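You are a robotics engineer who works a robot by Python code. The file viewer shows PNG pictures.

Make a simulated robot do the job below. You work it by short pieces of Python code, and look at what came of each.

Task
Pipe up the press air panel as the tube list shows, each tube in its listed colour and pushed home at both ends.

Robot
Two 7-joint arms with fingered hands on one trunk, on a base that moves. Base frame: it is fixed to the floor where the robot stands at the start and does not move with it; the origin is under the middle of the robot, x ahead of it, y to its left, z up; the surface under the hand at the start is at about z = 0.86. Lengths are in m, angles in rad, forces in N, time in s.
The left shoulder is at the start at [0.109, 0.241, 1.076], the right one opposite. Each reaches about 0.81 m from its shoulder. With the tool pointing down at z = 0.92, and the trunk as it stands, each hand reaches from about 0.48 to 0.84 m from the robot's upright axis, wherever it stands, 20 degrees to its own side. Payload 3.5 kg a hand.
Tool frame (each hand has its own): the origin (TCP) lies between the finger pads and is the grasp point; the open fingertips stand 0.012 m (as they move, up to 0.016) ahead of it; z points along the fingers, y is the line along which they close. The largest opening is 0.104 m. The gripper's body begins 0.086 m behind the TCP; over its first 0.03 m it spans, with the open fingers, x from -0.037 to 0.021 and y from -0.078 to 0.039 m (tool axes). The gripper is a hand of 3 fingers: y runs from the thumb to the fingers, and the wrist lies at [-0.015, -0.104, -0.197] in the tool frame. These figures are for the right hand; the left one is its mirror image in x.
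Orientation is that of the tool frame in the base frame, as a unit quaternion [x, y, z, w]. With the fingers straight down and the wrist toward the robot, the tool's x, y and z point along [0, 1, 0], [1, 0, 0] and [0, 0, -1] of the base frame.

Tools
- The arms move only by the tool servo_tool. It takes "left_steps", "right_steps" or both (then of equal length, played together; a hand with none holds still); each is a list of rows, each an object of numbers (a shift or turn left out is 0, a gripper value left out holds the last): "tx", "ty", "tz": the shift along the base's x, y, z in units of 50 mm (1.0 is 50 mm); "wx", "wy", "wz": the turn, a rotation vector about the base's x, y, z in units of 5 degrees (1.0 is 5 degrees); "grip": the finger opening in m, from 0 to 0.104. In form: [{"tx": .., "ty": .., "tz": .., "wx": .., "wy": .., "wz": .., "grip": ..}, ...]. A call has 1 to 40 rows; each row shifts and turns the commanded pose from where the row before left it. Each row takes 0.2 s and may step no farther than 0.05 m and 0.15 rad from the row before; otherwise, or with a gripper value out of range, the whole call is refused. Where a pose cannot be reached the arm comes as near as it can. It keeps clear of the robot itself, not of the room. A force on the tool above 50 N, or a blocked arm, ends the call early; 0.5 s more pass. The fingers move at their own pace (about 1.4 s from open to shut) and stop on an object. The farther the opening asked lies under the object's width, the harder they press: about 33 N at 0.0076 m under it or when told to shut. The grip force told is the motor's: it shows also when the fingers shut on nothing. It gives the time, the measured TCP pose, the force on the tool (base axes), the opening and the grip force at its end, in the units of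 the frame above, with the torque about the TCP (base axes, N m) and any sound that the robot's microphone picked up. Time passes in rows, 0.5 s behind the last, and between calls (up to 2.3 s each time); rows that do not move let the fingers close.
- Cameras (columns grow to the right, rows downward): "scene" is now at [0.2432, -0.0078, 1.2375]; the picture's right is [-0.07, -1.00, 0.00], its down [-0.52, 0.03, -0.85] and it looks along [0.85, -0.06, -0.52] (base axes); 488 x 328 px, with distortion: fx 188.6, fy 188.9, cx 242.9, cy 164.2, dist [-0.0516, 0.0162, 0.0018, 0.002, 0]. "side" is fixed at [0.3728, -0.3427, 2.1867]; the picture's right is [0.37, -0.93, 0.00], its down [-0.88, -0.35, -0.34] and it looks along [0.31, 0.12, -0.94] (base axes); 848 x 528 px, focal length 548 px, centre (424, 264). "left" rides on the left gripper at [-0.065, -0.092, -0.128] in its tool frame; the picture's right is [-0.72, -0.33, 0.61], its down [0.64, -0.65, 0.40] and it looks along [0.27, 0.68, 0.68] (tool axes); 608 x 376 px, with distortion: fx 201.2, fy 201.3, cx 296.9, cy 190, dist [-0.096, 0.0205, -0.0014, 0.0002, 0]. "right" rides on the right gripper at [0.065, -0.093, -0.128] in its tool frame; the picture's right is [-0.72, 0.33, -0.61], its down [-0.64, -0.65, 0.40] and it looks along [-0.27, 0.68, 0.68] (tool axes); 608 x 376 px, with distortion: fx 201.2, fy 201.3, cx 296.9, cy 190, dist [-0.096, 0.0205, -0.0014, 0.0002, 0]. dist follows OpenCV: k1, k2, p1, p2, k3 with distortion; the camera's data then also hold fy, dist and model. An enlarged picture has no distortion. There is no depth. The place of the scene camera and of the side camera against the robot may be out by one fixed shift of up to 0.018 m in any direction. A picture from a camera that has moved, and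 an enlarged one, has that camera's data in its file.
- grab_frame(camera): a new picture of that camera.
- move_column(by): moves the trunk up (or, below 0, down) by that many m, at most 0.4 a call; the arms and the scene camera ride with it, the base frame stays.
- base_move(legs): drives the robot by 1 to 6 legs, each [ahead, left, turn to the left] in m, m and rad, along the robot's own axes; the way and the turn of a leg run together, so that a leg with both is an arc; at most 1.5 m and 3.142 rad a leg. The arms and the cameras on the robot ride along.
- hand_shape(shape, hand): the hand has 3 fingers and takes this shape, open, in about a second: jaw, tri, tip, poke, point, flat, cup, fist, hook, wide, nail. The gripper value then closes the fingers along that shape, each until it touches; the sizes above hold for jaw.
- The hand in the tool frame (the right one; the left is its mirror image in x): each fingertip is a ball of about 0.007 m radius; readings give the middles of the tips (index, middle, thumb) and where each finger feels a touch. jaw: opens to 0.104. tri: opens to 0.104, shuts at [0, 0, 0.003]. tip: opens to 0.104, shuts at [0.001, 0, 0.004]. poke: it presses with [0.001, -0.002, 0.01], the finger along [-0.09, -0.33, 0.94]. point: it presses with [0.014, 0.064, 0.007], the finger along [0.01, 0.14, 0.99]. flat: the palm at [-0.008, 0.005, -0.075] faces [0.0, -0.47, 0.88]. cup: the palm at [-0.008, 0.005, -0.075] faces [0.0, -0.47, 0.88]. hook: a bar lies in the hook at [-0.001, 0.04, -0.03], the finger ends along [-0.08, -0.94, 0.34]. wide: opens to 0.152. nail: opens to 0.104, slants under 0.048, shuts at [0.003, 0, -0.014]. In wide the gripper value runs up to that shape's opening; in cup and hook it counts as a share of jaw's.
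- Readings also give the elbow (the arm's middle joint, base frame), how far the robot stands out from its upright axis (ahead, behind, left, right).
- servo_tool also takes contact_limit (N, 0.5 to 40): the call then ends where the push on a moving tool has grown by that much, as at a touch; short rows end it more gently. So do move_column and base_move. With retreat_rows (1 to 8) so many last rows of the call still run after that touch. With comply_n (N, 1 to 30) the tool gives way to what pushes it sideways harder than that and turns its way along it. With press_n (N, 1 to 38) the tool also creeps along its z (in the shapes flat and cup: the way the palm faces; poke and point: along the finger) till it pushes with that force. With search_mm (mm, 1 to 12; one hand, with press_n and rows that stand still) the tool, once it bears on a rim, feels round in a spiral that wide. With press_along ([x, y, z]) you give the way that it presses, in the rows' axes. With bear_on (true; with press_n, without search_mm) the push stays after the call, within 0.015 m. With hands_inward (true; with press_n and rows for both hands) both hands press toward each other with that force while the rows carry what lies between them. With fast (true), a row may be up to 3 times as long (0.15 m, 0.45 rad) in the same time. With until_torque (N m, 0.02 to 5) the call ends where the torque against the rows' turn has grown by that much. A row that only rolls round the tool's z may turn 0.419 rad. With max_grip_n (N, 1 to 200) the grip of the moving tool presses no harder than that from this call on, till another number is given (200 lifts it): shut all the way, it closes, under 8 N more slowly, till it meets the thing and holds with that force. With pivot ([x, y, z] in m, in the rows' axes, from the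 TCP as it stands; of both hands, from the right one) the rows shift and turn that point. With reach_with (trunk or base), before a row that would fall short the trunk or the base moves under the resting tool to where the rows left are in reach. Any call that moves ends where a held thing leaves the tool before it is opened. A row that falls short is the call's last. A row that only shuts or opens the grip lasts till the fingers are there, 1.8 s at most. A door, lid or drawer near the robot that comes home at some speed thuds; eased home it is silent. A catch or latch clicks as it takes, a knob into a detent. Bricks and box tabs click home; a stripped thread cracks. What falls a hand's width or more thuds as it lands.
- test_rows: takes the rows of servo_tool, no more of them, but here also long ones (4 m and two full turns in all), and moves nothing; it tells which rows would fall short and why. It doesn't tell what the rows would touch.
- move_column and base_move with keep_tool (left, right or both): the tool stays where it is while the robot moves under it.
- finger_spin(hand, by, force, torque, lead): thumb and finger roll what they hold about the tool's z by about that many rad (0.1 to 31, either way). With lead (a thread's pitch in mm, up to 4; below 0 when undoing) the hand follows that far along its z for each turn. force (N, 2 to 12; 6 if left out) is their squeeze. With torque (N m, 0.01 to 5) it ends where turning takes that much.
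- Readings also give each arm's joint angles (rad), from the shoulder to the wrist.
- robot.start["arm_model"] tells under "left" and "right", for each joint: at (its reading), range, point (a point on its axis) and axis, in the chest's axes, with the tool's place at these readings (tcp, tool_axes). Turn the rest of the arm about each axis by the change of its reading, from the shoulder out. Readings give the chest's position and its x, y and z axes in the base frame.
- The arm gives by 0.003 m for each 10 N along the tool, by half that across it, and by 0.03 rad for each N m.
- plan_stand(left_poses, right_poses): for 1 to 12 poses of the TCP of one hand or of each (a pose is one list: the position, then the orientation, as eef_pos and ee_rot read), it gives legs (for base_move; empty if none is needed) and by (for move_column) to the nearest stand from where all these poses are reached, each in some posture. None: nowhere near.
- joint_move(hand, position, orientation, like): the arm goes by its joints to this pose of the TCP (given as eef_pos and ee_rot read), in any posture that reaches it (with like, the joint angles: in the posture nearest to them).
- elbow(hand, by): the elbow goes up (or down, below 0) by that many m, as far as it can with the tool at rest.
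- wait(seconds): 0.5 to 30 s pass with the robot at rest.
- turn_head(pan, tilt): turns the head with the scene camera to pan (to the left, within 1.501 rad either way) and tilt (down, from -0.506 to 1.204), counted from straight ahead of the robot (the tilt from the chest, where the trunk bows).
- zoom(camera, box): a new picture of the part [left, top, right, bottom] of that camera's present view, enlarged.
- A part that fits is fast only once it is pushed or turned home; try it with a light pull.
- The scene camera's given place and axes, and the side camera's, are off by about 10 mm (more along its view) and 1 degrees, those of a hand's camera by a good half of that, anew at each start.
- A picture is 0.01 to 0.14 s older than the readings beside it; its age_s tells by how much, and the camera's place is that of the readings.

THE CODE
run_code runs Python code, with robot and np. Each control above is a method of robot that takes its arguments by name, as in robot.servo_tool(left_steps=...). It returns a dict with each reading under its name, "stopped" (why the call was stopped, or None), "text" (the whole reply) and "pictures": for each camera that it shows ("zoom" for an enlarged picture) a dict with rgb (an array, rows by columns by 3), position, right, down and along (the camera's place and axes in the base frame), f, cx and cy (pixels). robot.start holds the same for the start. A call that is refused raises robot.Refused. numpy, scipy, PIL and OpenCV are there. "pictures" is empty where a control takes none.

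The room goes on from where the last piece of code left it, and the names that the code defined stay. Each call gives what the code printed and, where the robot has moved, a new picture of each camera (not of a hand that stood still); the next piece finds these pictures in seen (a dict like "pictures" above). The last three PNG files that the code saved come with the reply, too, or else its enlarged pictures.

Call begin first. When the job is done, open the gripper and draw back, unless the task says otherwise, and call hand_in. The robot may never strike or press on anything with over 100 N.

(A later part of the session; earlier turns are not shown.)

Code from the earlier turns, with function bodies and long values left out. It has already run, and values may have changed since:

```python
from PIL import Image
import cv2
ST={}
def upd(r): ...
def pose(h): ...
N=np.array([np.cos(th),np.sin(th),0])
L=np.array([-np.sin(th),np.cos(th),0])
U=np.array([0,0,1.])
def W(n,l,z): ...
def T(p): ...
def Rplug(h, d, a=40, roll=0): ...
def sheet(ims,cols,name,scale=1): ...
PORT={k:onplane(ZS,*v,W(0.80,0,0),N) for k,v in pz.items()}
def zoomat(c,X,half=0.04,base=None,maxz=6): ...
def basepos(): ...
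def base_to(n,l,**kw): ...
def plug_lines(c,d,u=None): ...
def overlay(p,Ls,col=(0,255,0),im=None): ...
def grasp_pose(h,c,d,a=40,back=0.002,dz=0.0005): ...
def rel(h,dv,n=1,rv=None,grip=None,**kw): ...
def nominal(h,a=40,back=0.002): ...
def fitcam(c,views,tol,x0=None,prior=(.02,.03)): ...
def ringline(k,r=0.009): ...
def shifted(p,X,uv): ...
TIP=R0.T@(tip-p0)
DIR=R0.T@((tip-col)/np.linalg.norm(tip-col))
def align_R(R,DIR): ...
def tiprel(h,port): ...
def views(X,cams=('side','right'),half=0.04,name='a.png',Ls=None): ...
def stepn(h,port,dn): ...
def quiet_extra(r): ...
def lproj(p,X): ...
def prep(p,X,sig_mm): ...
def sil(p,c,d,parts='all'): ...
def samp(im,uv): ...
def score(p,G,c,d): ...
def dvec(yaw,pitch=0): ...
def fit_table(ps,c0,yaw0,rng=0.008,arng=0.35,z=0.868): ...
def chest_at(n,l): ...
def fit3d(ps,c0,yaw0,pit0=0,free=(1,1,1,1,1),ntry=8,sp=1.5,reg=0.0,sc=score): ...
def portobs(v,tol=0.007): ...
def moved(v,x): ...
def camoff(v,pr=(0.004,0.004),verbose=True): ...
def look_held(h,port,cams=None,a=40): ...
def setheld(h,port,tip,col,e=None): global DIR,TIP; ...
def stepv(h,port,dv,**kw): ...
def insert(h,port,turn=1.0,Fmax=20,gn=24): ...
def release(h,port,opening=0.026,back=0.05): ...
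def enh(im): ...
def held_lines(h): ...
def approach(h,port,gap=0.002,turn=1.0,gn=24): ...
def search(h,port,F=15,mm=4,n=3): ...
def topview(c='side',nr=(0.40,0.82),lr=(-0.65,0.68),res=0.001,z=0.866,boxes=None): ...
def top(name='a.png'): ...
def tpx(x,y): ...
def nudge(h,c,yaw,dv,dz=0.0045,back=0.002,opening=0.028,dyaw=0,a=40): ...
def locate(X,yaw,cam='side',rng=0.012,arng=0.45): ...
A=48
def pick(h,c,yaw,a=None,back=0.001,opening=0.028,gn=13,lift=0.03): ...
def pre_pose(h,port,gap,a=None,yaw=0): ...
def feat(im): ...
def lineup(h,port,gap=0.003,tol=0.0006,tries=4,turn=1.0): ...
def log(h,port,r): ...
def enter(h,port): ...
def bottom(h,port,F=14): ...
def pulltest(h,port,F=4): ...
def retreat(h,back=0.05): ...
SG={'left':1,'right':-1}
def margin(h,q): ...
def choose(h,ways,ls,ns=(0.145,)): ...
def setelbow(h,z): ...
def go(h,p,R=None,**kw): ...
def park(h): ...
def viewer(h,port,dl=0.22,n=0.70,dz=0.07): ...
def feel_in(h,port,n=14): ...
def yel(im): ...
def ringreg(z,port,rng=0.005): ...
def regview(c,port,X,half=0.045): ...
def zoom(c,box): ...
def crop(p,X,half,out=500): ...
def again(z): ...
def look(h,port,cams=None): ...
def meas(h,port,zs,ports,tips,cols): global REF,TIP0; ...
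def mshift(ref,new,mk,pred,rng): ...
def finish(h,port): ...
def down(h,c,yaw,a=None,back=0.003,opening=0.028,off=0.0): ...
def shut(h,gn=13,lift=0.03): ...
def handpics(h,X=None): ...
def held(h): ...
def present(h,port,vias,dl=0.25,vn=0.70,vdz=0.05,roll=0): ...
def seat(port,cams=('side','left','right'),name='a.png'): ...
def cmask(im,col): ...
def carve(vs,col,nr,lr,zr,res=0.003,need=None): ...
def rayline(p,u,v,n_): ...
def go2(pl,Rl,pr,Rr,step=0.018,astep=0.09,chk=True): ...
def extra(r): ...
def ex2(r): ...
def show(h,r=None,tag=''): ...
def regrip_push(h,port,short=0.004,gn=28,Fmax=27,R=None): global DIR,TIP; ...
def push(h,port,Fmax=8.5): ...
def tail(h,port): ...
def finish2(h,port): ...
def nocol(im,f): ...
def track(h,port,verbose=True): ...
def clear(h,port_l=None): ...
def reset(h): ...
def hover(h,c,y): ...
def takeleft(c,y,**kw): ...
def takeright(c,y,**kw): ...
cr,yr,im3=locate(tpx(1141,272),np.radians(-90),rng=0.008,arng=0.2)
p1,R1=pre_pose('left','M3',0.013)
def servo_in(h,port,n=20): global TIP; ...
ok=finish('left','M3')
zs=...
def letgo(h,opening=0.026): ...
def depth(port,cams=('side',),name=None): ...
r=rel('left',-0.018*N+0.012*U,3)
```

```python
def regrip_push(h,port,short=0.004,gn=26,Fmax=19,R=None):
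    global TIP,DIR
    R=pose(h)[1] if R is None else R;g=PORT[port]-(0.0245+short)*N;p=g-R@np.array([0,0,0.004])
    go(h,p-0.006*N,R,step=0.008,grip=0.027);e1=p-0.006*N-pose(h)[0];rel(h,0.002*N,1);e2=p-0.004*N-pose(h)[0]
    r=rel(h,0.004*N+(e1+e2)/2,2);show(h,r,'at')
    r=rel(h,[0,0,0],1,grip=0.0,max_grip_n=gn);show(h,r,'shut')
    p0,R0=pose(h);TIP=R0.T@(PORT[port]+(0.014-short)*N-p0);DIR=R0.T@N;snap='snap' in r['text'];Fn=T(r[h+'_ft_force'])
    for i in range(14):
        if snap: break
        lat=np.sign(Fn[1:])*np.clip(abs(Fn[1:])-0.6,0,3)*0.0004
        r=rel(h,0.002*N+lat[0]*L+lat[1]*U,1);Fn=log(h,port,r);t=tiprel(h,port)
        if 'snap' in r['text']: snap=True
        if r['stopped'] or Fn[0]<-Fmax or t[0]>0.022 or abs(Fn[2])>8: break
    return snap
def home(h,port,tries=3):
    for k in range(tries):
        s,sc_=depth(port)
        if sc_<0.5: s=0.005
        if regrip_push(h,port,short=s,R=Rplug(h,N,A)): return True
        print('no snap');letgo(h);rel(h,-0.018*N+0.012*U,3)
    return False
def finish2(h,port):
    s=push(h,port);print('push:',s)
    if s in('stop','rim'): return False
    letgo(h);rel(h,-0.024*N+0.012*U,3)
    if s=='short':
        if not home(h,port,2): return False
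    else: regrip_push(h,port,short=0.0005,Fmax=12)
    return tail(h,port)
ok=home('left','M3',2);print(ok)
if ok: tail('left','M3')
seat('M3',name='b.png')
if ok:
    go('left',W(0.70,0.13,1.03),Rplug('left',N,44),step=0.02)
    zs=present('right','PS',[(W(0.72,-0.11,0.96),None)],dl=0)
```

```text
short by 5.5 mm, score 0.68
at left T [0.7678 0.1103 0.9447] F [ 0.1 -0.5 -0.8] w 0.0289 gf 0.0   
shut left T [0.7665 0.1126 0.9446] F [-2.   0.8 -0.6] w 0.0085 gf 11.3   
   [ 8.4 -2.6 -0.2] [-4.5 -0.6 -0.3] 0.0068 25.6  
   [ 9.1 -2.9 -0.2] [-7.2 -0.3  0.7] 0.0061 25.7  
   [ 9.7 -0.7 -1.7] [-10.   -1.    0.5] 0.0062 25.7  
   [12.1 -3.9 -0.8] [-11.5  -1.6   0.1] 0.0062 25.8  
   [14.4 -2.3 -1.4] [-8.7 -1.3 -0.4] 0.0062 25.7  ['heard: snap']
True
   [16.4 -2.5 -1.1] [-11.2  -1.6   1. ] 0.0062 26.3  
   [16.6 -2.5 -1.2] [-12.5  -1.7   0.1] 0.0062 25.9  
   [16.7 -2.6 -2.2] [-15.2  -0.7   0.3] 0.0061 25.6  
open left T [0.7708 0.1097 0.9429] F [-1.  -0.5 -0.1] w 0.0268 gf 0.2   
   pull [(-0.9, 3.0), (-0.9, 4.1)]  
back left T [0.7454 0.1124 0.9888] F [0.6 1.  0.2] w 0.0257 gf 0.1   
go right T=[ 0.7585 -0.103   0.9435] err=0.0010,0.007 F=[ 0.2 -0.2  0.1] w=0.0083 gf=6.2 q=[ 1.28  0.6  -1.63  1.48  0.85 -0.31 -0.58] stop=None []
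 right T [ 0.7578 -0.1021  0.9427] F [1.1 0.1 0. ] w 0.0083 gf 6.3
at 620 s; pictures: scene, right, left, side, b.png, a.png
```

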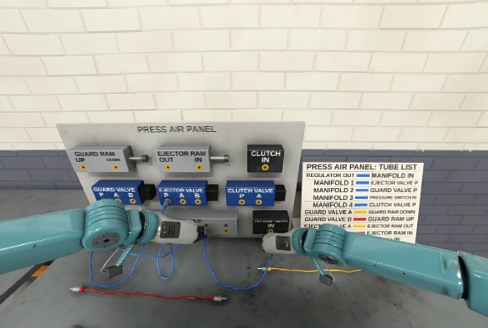

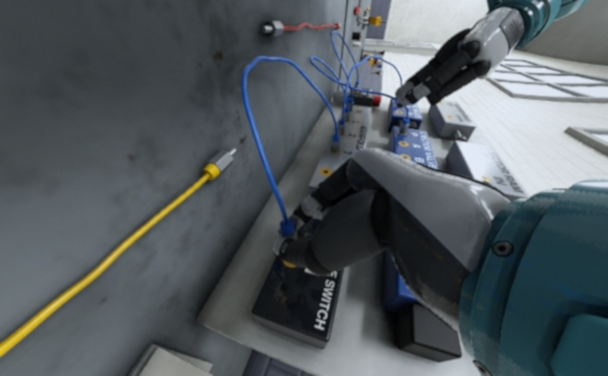

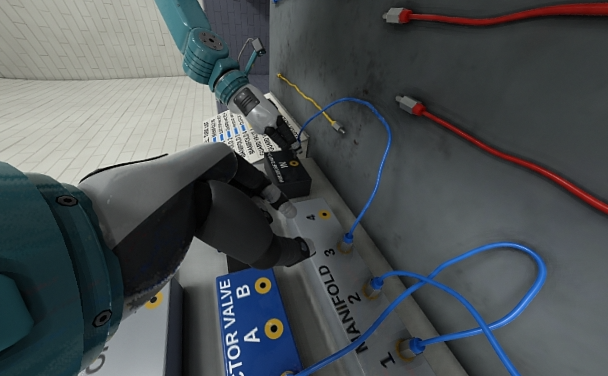

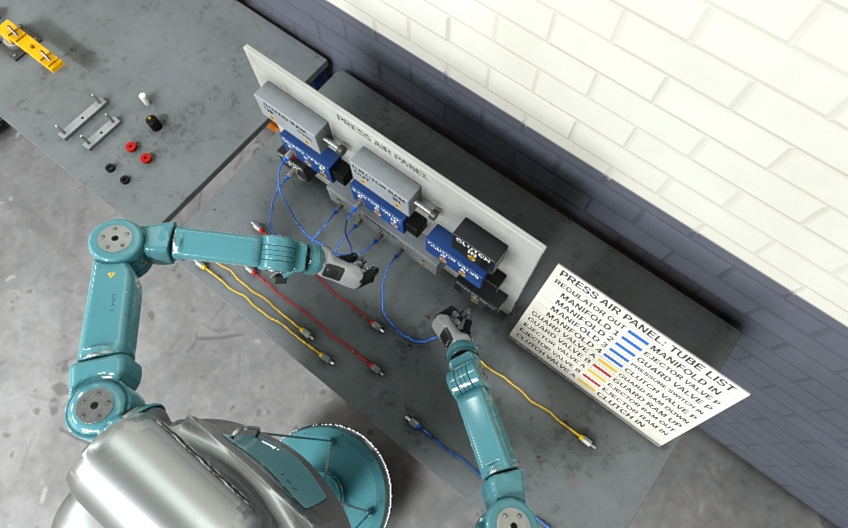

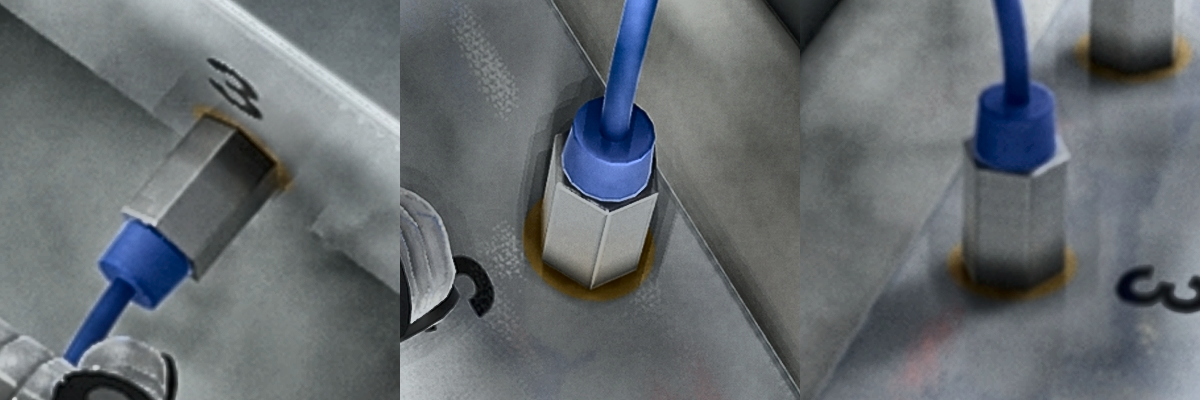

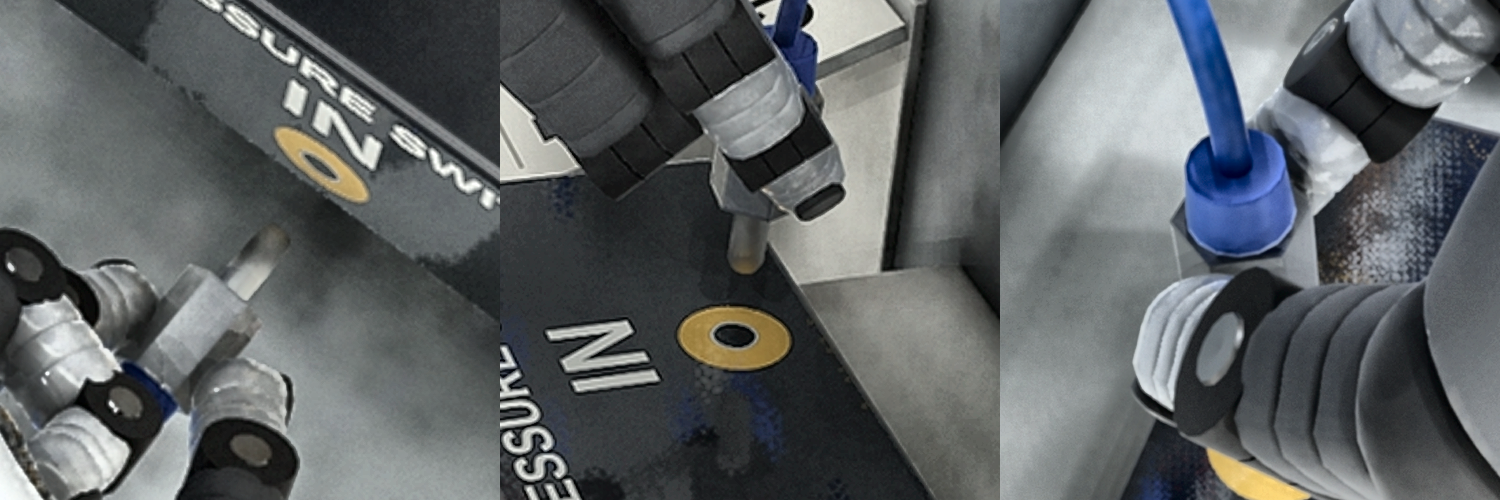

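```python
meas('right','PS',zs,[(321,165),(235,336),None],[(279,231),(244,267),None],[None,(286,42),(236,165)])
ok=finish('right','PS');print(ok);zs=seat('PS')
```

```text
tip-port [-0.0132 -0.001  -0.001 ] len 0.0411 yaw,pitch [-1.4  3.6] TIP [-0.017  -0.0021  0.0228] (array([0.0002, 0.0002]), array([0.0009, 0.0009]))
   seen [-13.2  -1.1  -1. ] read [-13.2  -1.   -1. ] 1.0 0.0 Fn 1.1 0.0083
   seen [-3.8 -0.2  0.2] read [-4.9 -0.4  0.1] 0.74 0.3 Fn 0.1 0.0083
   seen [-2.1 -0.2 -0.3] read [-2.5 -0.6  0.7] 0.69 0.3 Fn -0.2 0.0083
   seen [ 0.4 -0.4  0.3] read [-1.1 -1.4  1.3] 0.62 0.4 Fn 0.8 0.0083
   seen [2.1 0.6 0. ] read [1.  0.2 0.4] 0.56 0.3 Fn -0.5 0.0083
   seen [3.9 0.4 0.2] read [1.9 0.1 0.7] 0.49 0.4 Fn -1.4 0.0083
   seen [5.5 0.6 0.8] read [2.8 1.1 2.1] 0.39 0.6 Fn -3.4 0.0092
tracking lost
not entered
False
at 625 s; pictures: scene, right, side, a.png
```

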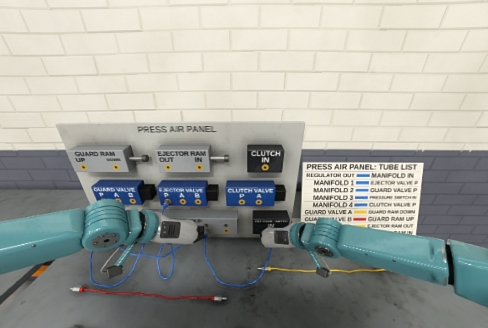

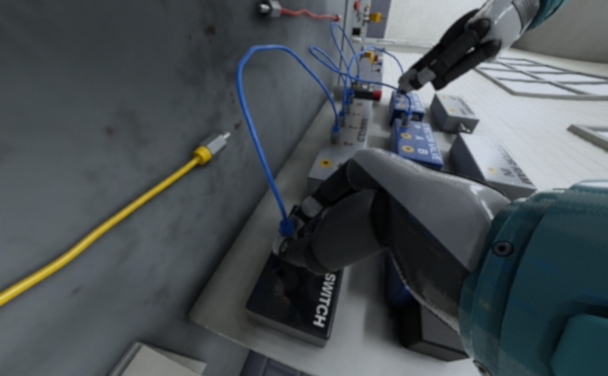

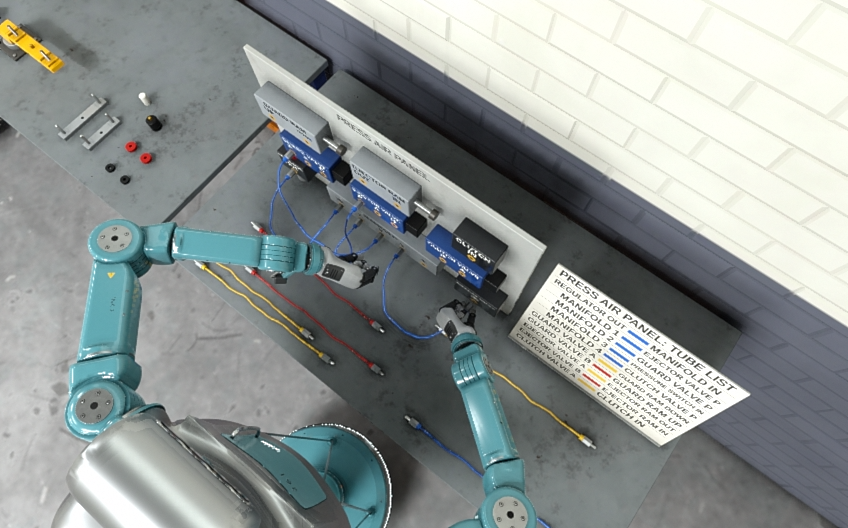

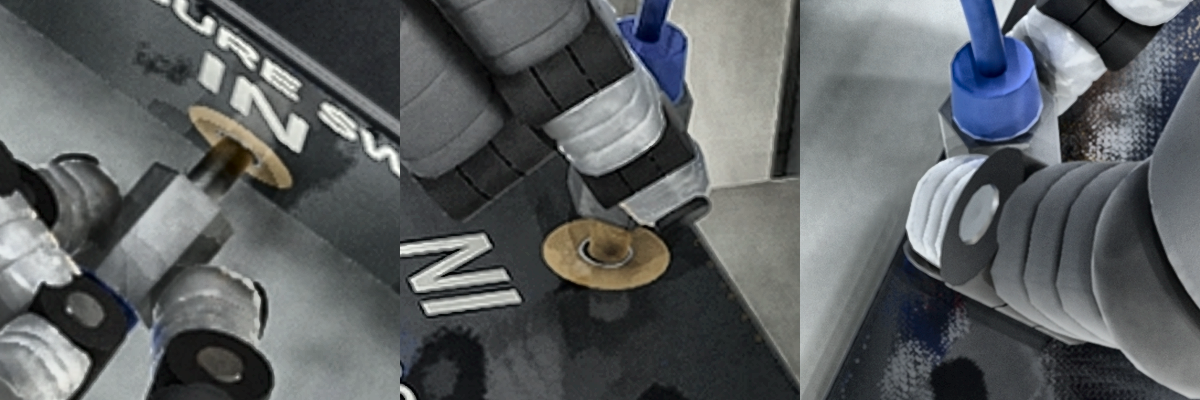

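```python
def servo_in(h,port,n=20):
    global TIP
    near=0;rims=0;prev=-1
    for i in range(n):
        t,s=track(h,port);Fn=T(ST[h+'_ft_force']);tr=tiprel(h,port)
        if t[0]>0.0035 and Fn[0]>-4.5 and (s>0.45 or tr[0]>0.003 or prev>0.0015):
            p,R=pose(h);TIP=R.T@(PORT[port]+(t[0]+tr[0])/2*N-p);return True
        if s<0.42: print('tracking lost');return False
        e=t[1:];lat=np.hypot(*e);prev=t[0]
        if Fn[0]<-3.5:
            if rims>=1: rel(h,-0.014*N,2);return False
            print('   rim; back off');rims+=1;near=0;rel(h,-0.008*N,2);continue
        if t[0]<-0.003: dn=min(-t[0]-0.002,0.008)
        elif t[0]<0 and lat>0.0005+0.0001*near: dn=-0.002-t[0];near+=1
        else: dn=0.002
        g=(0.85 if lat>0.002 else 0.6) if t[0]<0 else 0
        r=rel(h,dn*N-g*(e[0]*L+e[1]*U),1 if abs(dn)<0.004 else 2)
        if r['stopped']: print(r['stopped']);return False
    return False
p,R=pose('right');TIP=R.T@(PORT['PS']+0.0045*N-p)
ok=finish2('right','PS');print(ok);zs=seat('PS')
```

```text
[ 7.6 -1.2 -2.5] [-4.   0.7 -0.1] 0.0083 15.6  
   [ 9.3 -0.1 -0.4] [-6.2 -0.8  0.5] 0.0084 15.1  
   [ 9.9 -0.1  0. ] [-7.5 -0.7  1.1] 0.0084 14.9  
   [ 9.4 -1.  -2.5] [-9.3 -1.4  1.7] 0.0084 14.4  
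push: short
open right T [ 0.778  -0.101   0.9463] F [-0.1 -0.   0.5] w 0.0267 gf 0.1   
   short by 7.0 mm, score 0.67
at right T [ 0.765  -0.1041  0.9442] F [ 0.7 -0.6 -0.1] w 0.0274 gf 0.1   
shut right T [ 0.7649 -0.1039  0.9444] F [-0.5  0.1  0.6] w 0.0064 gf 26.0   
   [7.5 0.  0. ] [-2.5  0.4  0.3] 0.0064 25.8  
   [ 7.7  0.7 -0.3] [-6.  -0.7 -0.8] 0.0064 26.0  
   [ 7.1 -0.5 -1.5] [-8.9 -0.6  0.3] 0.0065 26.0  
   [ 7.6 -0.5 -1.8] [-11.3  -0.2   0.8] 0.0065 26.1  
   [ 9.5 -0.2 -1.4] [-15.9   0.7   0.7] 0.0066 26.1  
   [ 9.9  0.2 -1.6] [-17.7   0.6   1.1] 0.0066 25.5  
   [10.2  1.9 -0.1] [-20.2  -1.1   3. ] 0.0066 25.8  
no snap
open right T [ 0.7642 -0.104   0.9439] F [1.2 0.1 0.6] w 0.0281 gf 0.1   
   short by 6.25 mm, score 0.69
at right T [ 0.7654 -0.1031  0.9449] F [-0.   0.4  0.4] w 0.0286 gf 0.1   
shut right T [ 0.765  -0.1028  0.9452] F [-1.6  0.8  0.6] w 0.005 gf 26.0   
   [ 8.3 -0.5 -0.9] [-2.9  1.   1.1] 0.003 26.4  
   [ 7.3 -0.1 -1.3] [-6.6 -0.2  0.9] 0.0031 26.1  
   [ 8.8  2.1 -0.5] [-10.6  -0.9   0.9] 0.0031 26.1  
   [10.3  1.1  0.3] [-12.   -0.4   1.2] 0.0036 25.8  
   [10.7  1.4  0. ] [-13.4  -0.4   1.9] 0.0036 26.4  
   [12.1  2.2  0.3] [-17.7  -0.4   1.7] 0.0036 25.9  
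   [14.5  0.7  0.2] [-12.4   0.2   1.4] 0.0035 25.5  ['heard: snap']
   [14.9  0.9  0.3] [-16.2   0.3   2.1] 0.0035 26.0  
open right T [ 0.7702 -0.1034  0.946 ] F [-0.2 -0.1  0. ] w 0.0267 gf 0.1   
   pull [(-0.1, 2.4), (-0.5, 5.1)]  
back right T [ 0.746  -0.1019  0.9879] F [0.2 0.3 0.2] w 0.0256 gf 0.0   
True
at 660 s; pictures: scene, right, side, a.png
```

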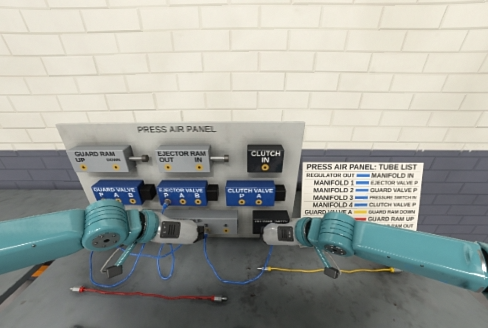

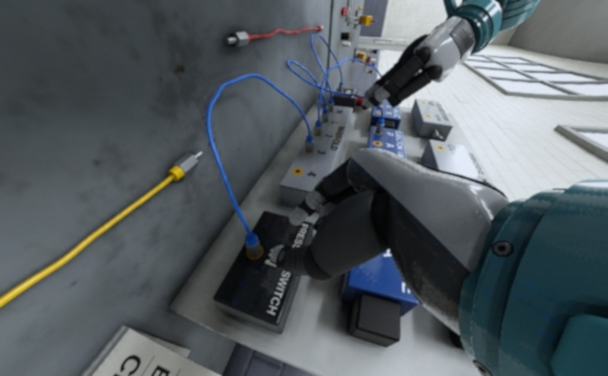

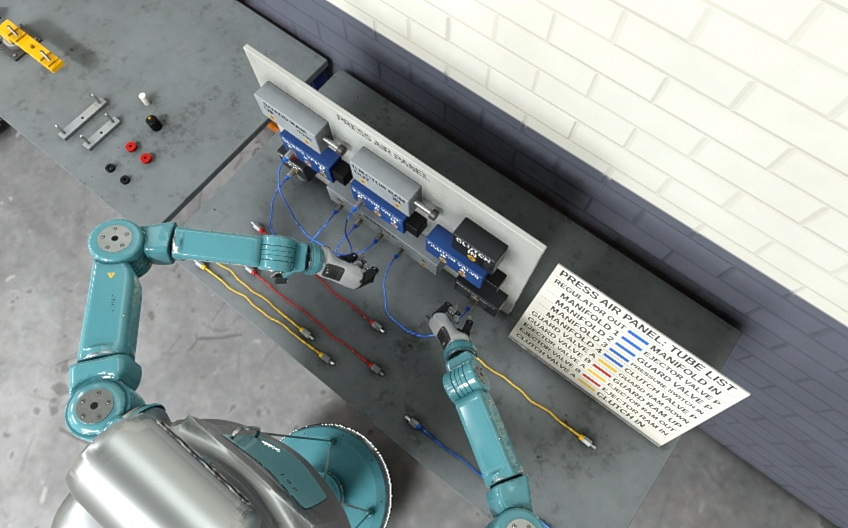

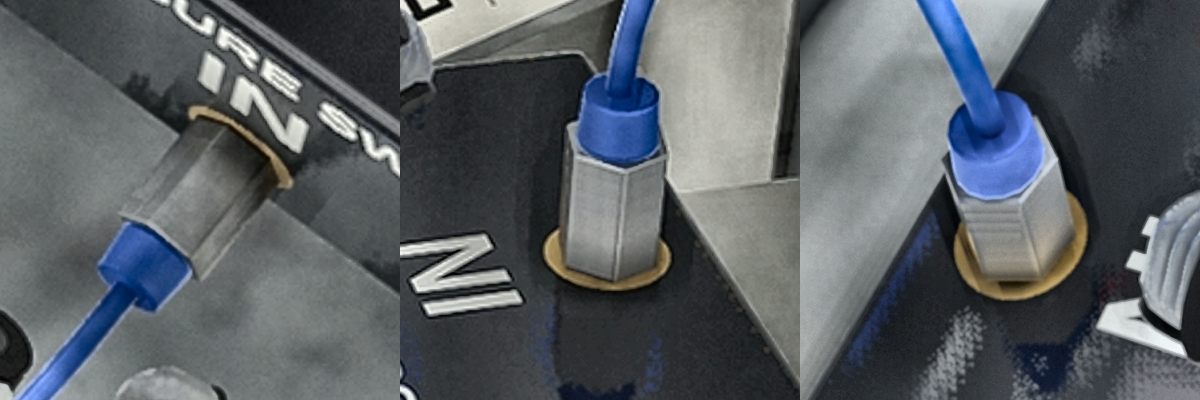

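```python
def depths(ports,name='a.png'):
    ims=[]
    for k in ports:
        X=PORT[k]-0.012*N;z=crop(zoomat('side',X,0.03),X,0.025,300);G=prep(z,X,0.45)
        best=max((score(z,G,PORT[k]-(0.01+s)*N+dl*L,N),s,dl) for s in np.arange(-0.002,0.008,0.00025) for dl in(-0.001,-0.0005,0,0.0005,0.001))
        print(k,round(best[1]*1e3,2),round(best[0],2),end=' | ');im=enh(z['rgb']);cv2.putText(im,k,(5,20),0,0.7,(0,255,0),2);ims.append(im)
    print();sheet(ims,min(5,len(ims)),name)
go('left',W(0.62,0.25,1.14),Rplug('left',N,A))
depths(['REG','MIN','M1','EP','GP','M2','M3','PS'])
```

```text
REG 0.0 0.76 | MIN -0.5 0.6 | M1 -0.25 0.72 | EP -0.5 0.63 | GP 0.0 0.73 | M2 -0.75 0.65 | M3 -0.5 0.71 | PS -0.25 0.68 |
at 662 s; pictures: scene, left, side, a.png
```

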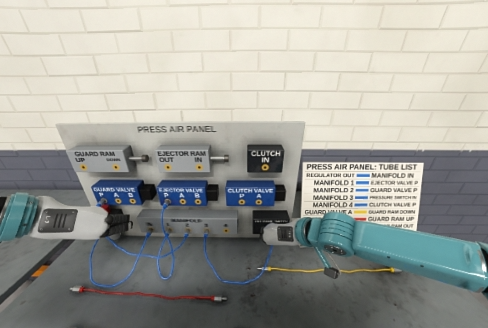

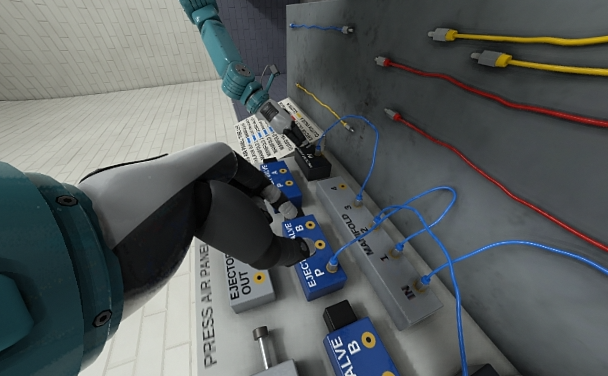

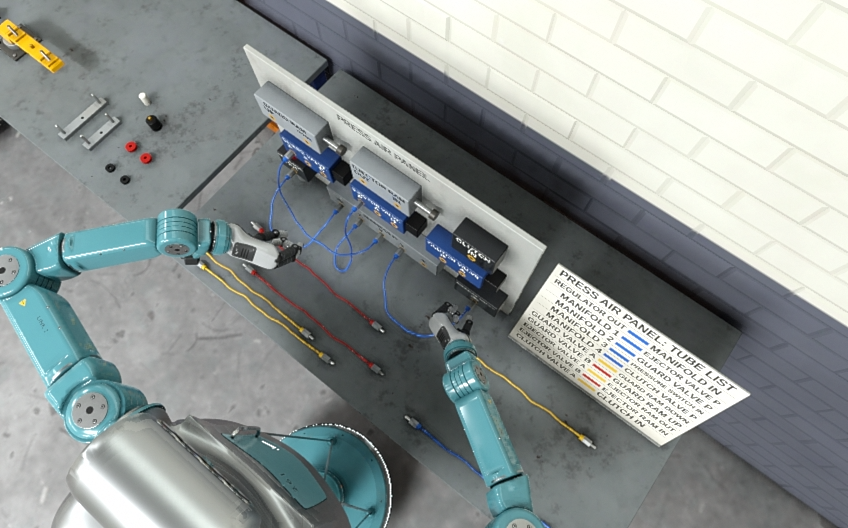

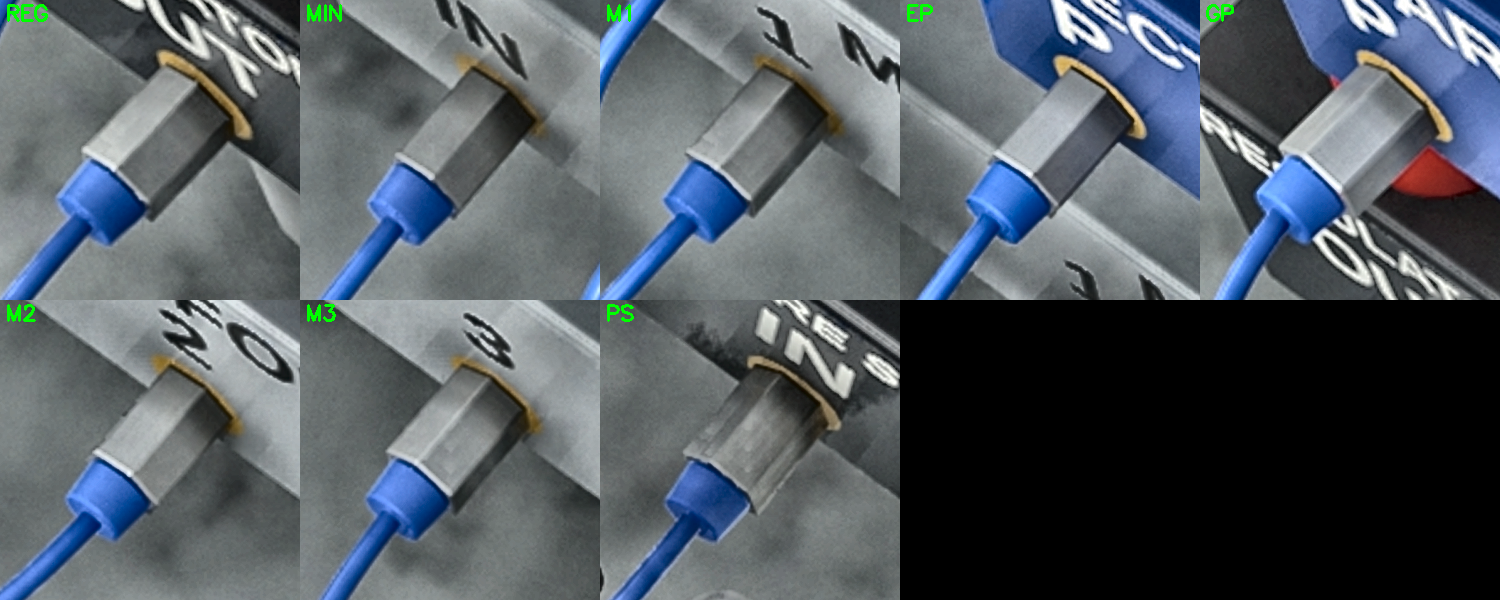

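```python
clear('right');clear('left')
base_to(0.0,-0.36)
cl,yl,im1=locate(tpx(835,321),np.radians(90),rng=0.008,arng=0.2)
c2,y2,im2=locate(cl,np.radians(90),cam='scene',rng=0.008,arng=0.2)
cr,yr,im3=locate(W(0.50,-0.578,0.868),np.radians(-90),cam='scene',rng=0.016,arng=0.25)
sheet([im1,im2,im3],3,'a.png',0.7)
```

```text
base (array([ 0.0017, -0.3584]), 0.0030000000000000027) None []
plug [ 0.4996 -0.1554  0.868 ] 91.1 1.01
plug [ 0.4981 -0.1584  0.868 ] 91.4 0.85
plug [ 0.505  -0.5713  0.868 ] -89.0 0.95
at 675 s; pictures: scene, right, left, side, a.png
```

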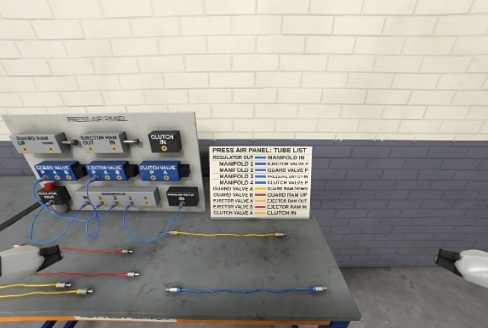

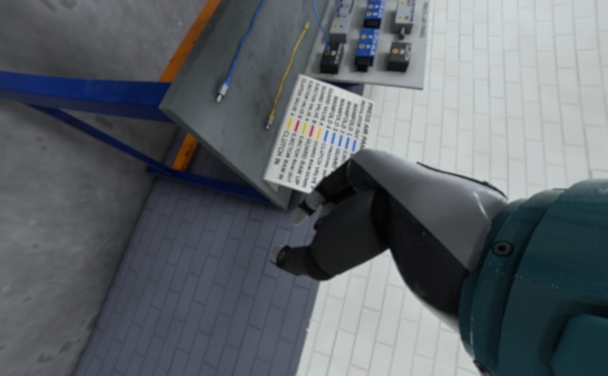

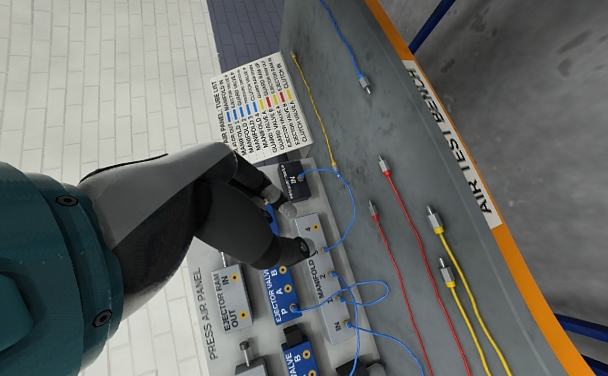

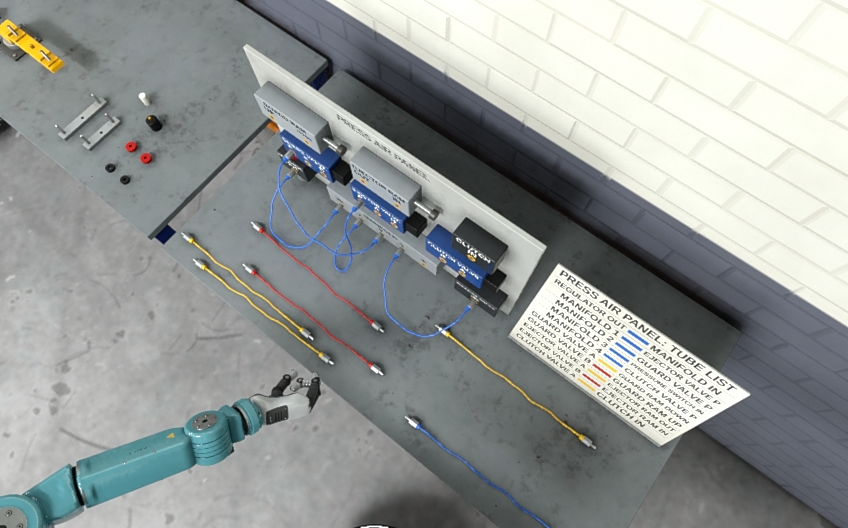

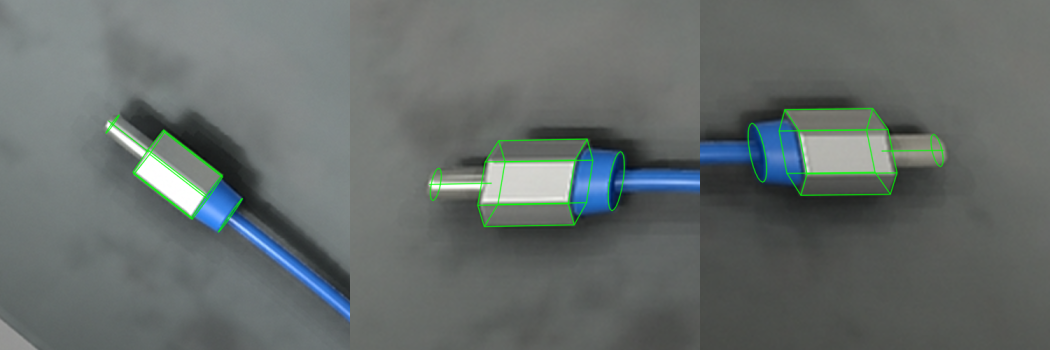

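```python
def take1(h,c,y,dn=0.05,**kw):
    hover(h,c,y);assert down(h,c,y,**kw);assert shut(h);t=T(c)
    go(h,W(t[0]+dn,t[1]-SG[h]*0.02,0.94),Rplug(h,N+SG[h]*L,A),step=0.015,astep=0.09);held(h)
def take2(h,c,y,**kw):
    hover(h,c,y);assert down(h,c,y,**kw);assert shut(h)
    tl,tr=T(pose('left')[0]),T(pose('right')[0]);m=(tl[1]+tr[1])/2;n_=basepos()[0][0]+0.53
    go2(W((tl[0]+n_)/2,m+0.17,0.985),Rplug('left',N+0.8*L,A),W((tr[0]+n_)/2,m-0.17,0.985),Rplug('right',N-0.8*L,A))
    go2(W(n_,m+0.145,1.07),Rplug('left',N+0.3*L,A),W(n_,m-0.145,1.07),Rplug('right',N-0.3*L,A))
take1('right',W(0.5055,-0.5695,0.868),yr)
cl,yl,im1=locate(cl-0.005*L,np.radians(90),rng=0.02,arng=0.25)
Image.fromarray(im1).resize((300,300)).save('b.png');top()
```

```text
down right T [ 0.5071 -0.5629  0.8709] F [-0.7 -0.4  1.1] w 0.0277 gf 0.0  [' [[0.0032, 0.0225, 0.012], -, [0.0031, -0.0261, 0.0118]]'] 
   aim [ 0.5054 -0.5643  0.8708]
shut right T [ 0.5071 -0.5635  0.8712] F [ 0.5 -0.4  1.8] w 0.0104 gf 13.2   
lift right T [ 0.5073 -0.5659  0.9007] F [-0.3 -0.7 -0.5] w 0.0083 gf 5.7  [' [[-0.0007, 0.0084, 0.0029], -, [-0.0001, -0.0071, 0.0036]]'] 
plug [ 0.4978 -0.1628  0.868 ] 90.6 1.01
at 688 s; pictures: scene, right, side, b.png, a.png
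```

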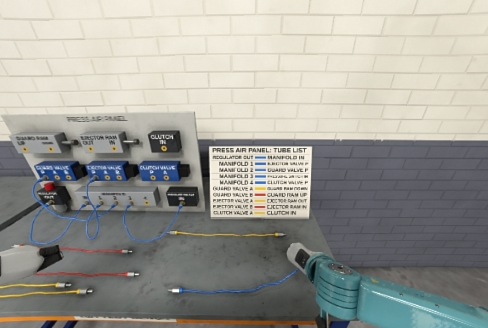

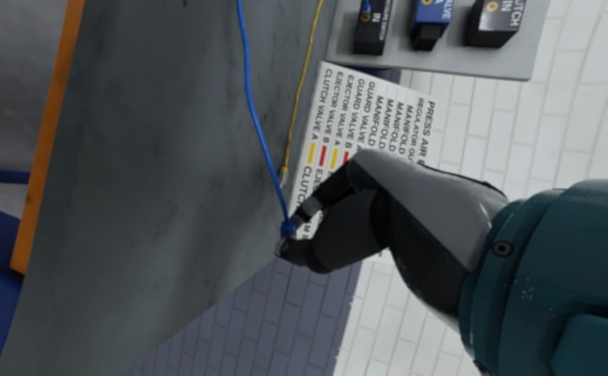

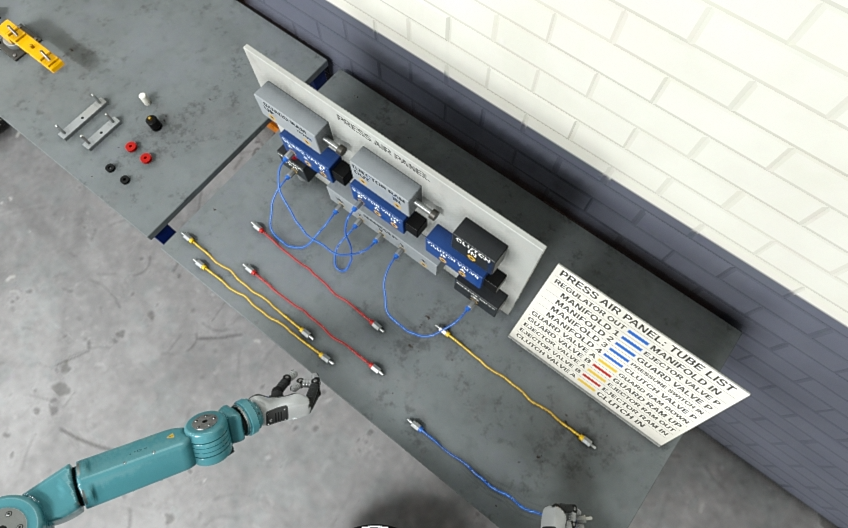

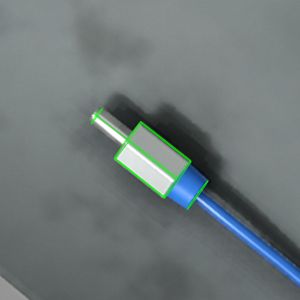

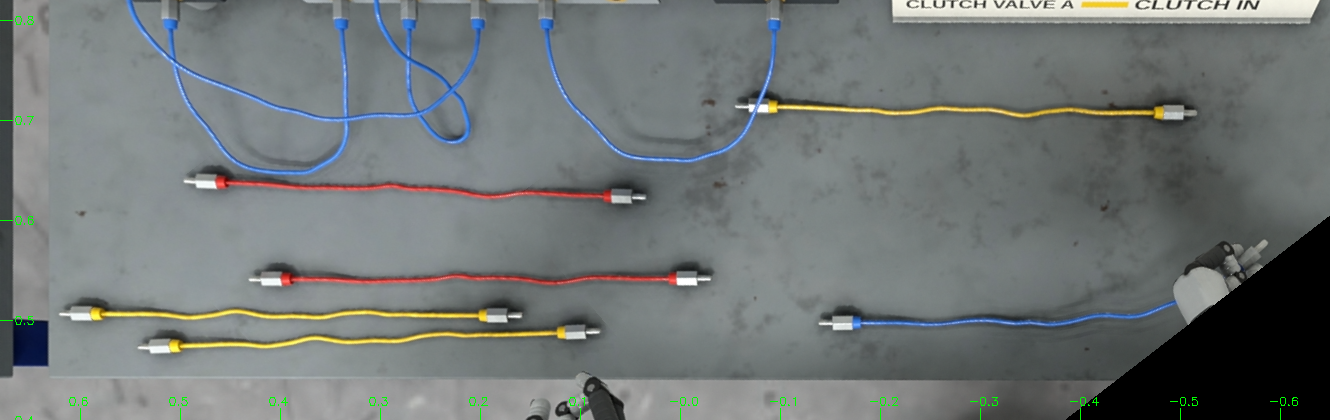

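```python
take2('left',cl,yl)
base_to(0.03,-0.07);held('left');held('right')
base_to(0.145,-0.07);held('left');held('right')
p1,R1=pre_pose('left','M4',0.011)
go2(W(0.71,0.045,1.02),R1,W(0.69,-0.21,1.05),Rplug('right',N,A))
go2(p1-0.022*N,R1,W(0.70,-0.20,1.015),Rplug('right',N,A))
go('left',p1,R1,step=0.008,quiet=False)
r=upd(robot.wait(seconds=0.5));show('left',r)
zs=look('left','M4')
```

```text
down left T [ 0.4968 -0.1689  0.8719] F [-0.1  0.1  1.5] w 0.0263 gf 0.1  [' [-, -, [-0.0031, -0.0254, 0.0123]]'] 
   aim [ 0.4978 -0.168   0.8708]
shut left T [ 0.4967 -0.1677  0.871 ] F [0.6 0.6 2.3] w 0.0102 gf 13.2   
lift left T [ 0.4977 -0.168   0.9013] F [-0.1  0.2 -0.2] w 0.0077 gf 6.0  [' [[-0.0001, 0.0075, 0.0054], -, [0.0004, -0.0082, 0.003]]'] 
go2 [ 0.514 -0.189  0.984] [ 0.544 -0.528  0.985] F [ 0.2 -0.6  0. ] [-1.2 -0.3 -0.6] w 0.0077 0.0103  
go2 [ 0.531 -0.211  1.07 ] [ 0.531 -0.502  1.071] F [-0.4  0.8  0. ] [-0.8  0.5 -0.3] w 0.0077 0.0115  
base (array([ 0.0281, -0.07  ]), 0.0040000000000000036) None []
base (array([ 0.1458, -0.072 ]), -0.0010000000000000009) None []
go2 [0.711 0.045 1.021] [ 0.69  -0.21   1.051] F [ 0.6  0.2 -1.2] [ 0.4  0.5 -0.2] w 0.0076 0.0104  
go2 [0.739 0.046 0.944] [ 0.699 -0.201  1.013] F [ 0.2 -0.4  0.6] [-0.7 -0.1  0. ] w 0.009 0.0104  
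go left T=[0.7622 0.0463 0.9456] err=0.0014,0.007 F=[ 0.8  0.2 -1.2] w=0.009 gf=5.8 q=[ 1.3   0.68 -1.64  1.5   1.03 -0.26 -0.77] stop=None []
 left T [0.7618 0.0466 0.9454] F [ 0.5  0.2 -0.6] w 0.009 gf 5.7
at 711 s; pictures: scene, right, left, side, a.png
```

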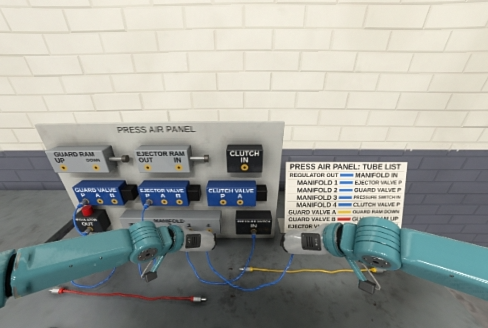

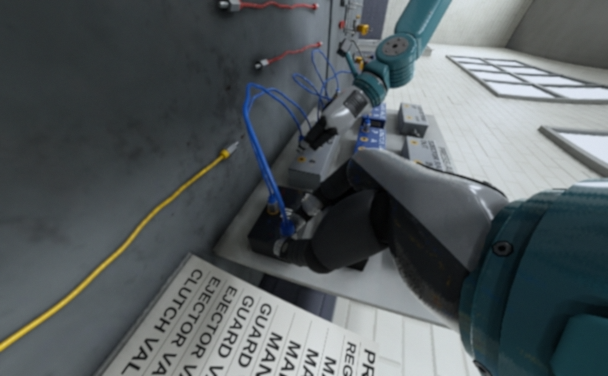

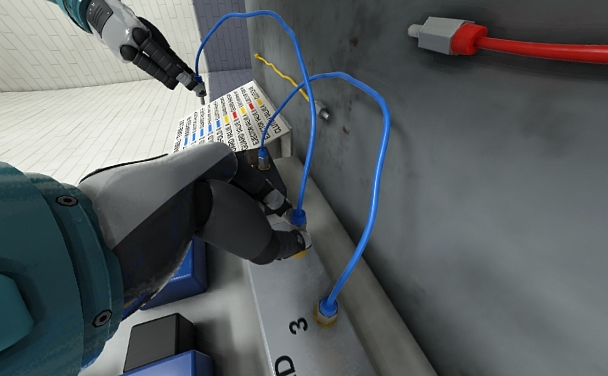

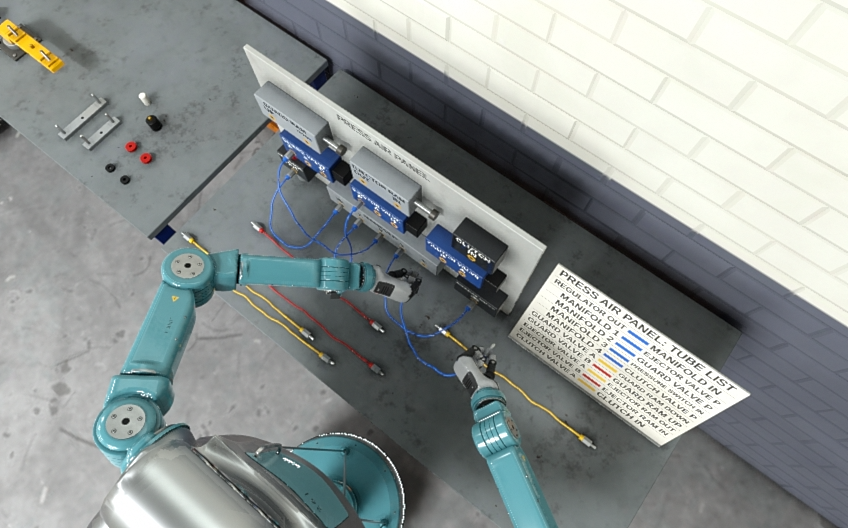

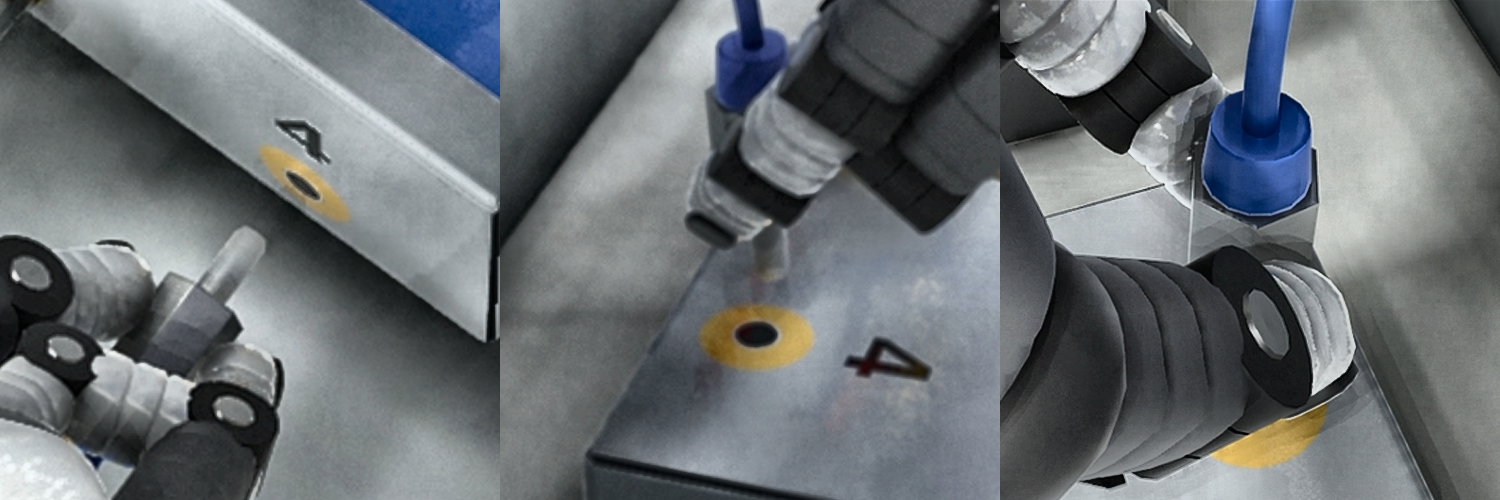

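```python
def finish2(h,port):
    s=push(h,port);print('push:',s)
    if s in('stop','rim'): return False
    letgo(h);rel(h,-0.024*N+0.012*U,3)
    if s=='short':
        if not home(h,port,3): return False
    else: regrip_push(h,port,short=0.0005,Fmax=12)
    return tail(h,port)
meas('left','M4',zs,[(303,184),(257,335),None],[(254,233),(271,274),None],[None,(251,40),(261,124)])
ok=finish('left','M4');print(ok);seat('M4',name='b.png')
if ok:
    go('left',W(0.70,0.10,1.08),Rplug('left',N,44),step=0.02)
    go('left',W(0.69,0.23,1.13),Rplug('left',N,40),step=0.02)
    zs=present('right','CP',[(W(0.71,-0.08,1.06),None)],dl=0)
```

```text
tip-port [-0.0125  0.0005  0.0024] len 0.0421 yaw,pitch [0.6 4.4] TIP [ 0.0157 -0.0003  0.0199] (array([0.0002, 0.0002]), array([0.0003, 0.0003]))
   seen [-12.5   0.4   2.4] read [-12.5   0.5   2.4] 1.0 0.0 Fn 0.5 0.009
   seen [-4.5  0.3 -0.6] read [-4.5 -0.3 -0.5] 0.92 0.4 Fn 0.1 0.009
   seen [-2.2 -0.1  0.5] read [-2.9 -0.5  1. ] 0.91 0.1 Fn -0.9 0.009
   seen [-0.3 -0.5 -0.4] read [-1.1 -0.3  0.5] 0.86 0.1 Fn -0.3 0.009
   seen [-0.8  0.6  0.2] read [-1.   0.6  0.8] 0.89 0.1 Fn -0.6 0.0094
   seen [-1.9  0.8  0.4] read [-2.5 -0.2  0.2] 0.91 0.1 Fn -0.5 0.0094
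   seen [-2.2  0.3  0.3] read [-2.6 -0.2  0.7] 0.9 0.0 Fn -0.1 0.0094
   seen [-1.1 -1.6 -0.7] read [-2.1 -1.3  1.2] 0.89 0.1 Fn -0.4 0.0094
   seen [-1.1 -0.3 -0.2] read [-2.6  0.6  0.6] 0.89 0.1 Fn 0.2 0.0094
   seen [-0.   0.2 -0.3] read [-0.6  0.4  0.6] 0.88 0.1 Fn -0.2 0.0094
   seen [ 2.7 -0.1  0.4] read [0.5 0.8 0.1] 0.79 0.0 Fn -0.1 0.0094
   seen [ 4.   0.5 -1.5] read [ 3.6  1.3 -0.6] 0.72 0.0 Fn -1.1 0.0101
   [ 6.1 -0.2  0.9] [-4.5 -1.8 -0.4] 0.0095 15.1  
   [ 9.2 -1.8  1.1] [-5.3 -1.4  0.2] 0.0102 15.6  
   [ 9.6 -1.9  1.3] [-6.3 -1.1  0.1] 0.0102 15.1  
   [11.6 -1.4  1.2] [-9.8 -2.7  0.4] 0.0103 14.6  
push: short
open left T [0.7815 0.045  0.944 ] F [-0.8 -0.3 -0.3] w 0.025 gf 0.1   
   short by 5.0 mm, score 0.72
at left T [0.7661 0.0455 0.9451] F [-0.9 -0.1 -0.3] w 0.025 gf 0.1   
shut left T [0.766  0.0457 0.9451] F [-0.7 -0.1  0.2] w 0.0042 gf 12.0   
   [10.3  1.8 -2.9] [-4.5  3.7 -0.4] 0.0067 18.3  
   [ 9.4  3.9 -5. ] [-9.3  4.2 -0.1] 0.0022 25.5  
   [10.   5.3 -6.3] [-11.6   4.1  -0.1] 0.0011 26.1  
   [11.3  5.8 -7.2] [-17.4   4.1  -0.2] 0.0012 26.3  
   [12.3  7.4 -6.5] [-19.7   2.7  -0.4] 0.0012 25.6  
no snap
open left T [0.7628 0.0507 0.9436] F [0.7 0.7 0. ] w 0.0277 gf 0.2   
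   short by 4.75 mm, score 0.69
at left T [0.7661 0.0466 0.9452] F [ 0.8  0.  -0.5] w 0.0277 gf 0.0   
shut left T [0.7656 0.0466 0.9448] F [-0.6 -0.3  0. ] w 0.0047 gf 26.0   
   [ 9.4 -0.3 -0. ] [-3.6 -0.5  0.9] 0.0039 25.7  
   [11.7 -1.  -1.8] [-7.4 -1.   0. ] 0.004 26.0  
   [11.4 -1.7 -0.3] [-9.8 -0.4  0.7] 0.004 26.3  
   [12.7 -2.2 -0.1] [-9.7 -0.8  0.2] 0.004 26.2  
   [15.1 -2.5 -1.4] [-9.2 -1.2 -0.2] 0.004 25.6  ['heard: snap']
   [15.5 -2.4 -1.5] [-10.2  -1.1   0.8] 0.004 25.8  
   [16.6 -2.8 -1. ] [-13.4  -3.   -0.4] 0.0041 25.7  
   [16.9 -2.9 -1. ] [-15.2  -1.6  -0.2] 0.0041 25.8  
open left T [0.7705 0.0443 0.9459] F [ 0.6  1.4 -0.3] w 0.0298 gf 0.1   
   pull [(-0.2, 3.2), (-0.6, 6.1)]  
back left T [0.7462 0.0459 0.9886] F [-0.2  0.5  0.2] w 0.0277 gf 0.1   
True
go right T=[ 0.7596 -0.0074  1.0638] err=0.0007,0.006 F=[ 0.2 -0.3 -1.1] w=0.0085 gf=5.9 q=[ 1.4   0.24 -1.43  1.43  0.83 -0.7  -0.48] stop=None []
 right T [ 0.7596 -0.0075  1.064 ] F [-0.3  0.4 -0.1] w 0.0085 gf 5.7
at 763 s; pictures: scene, right, left, side, b.png, a.png
```

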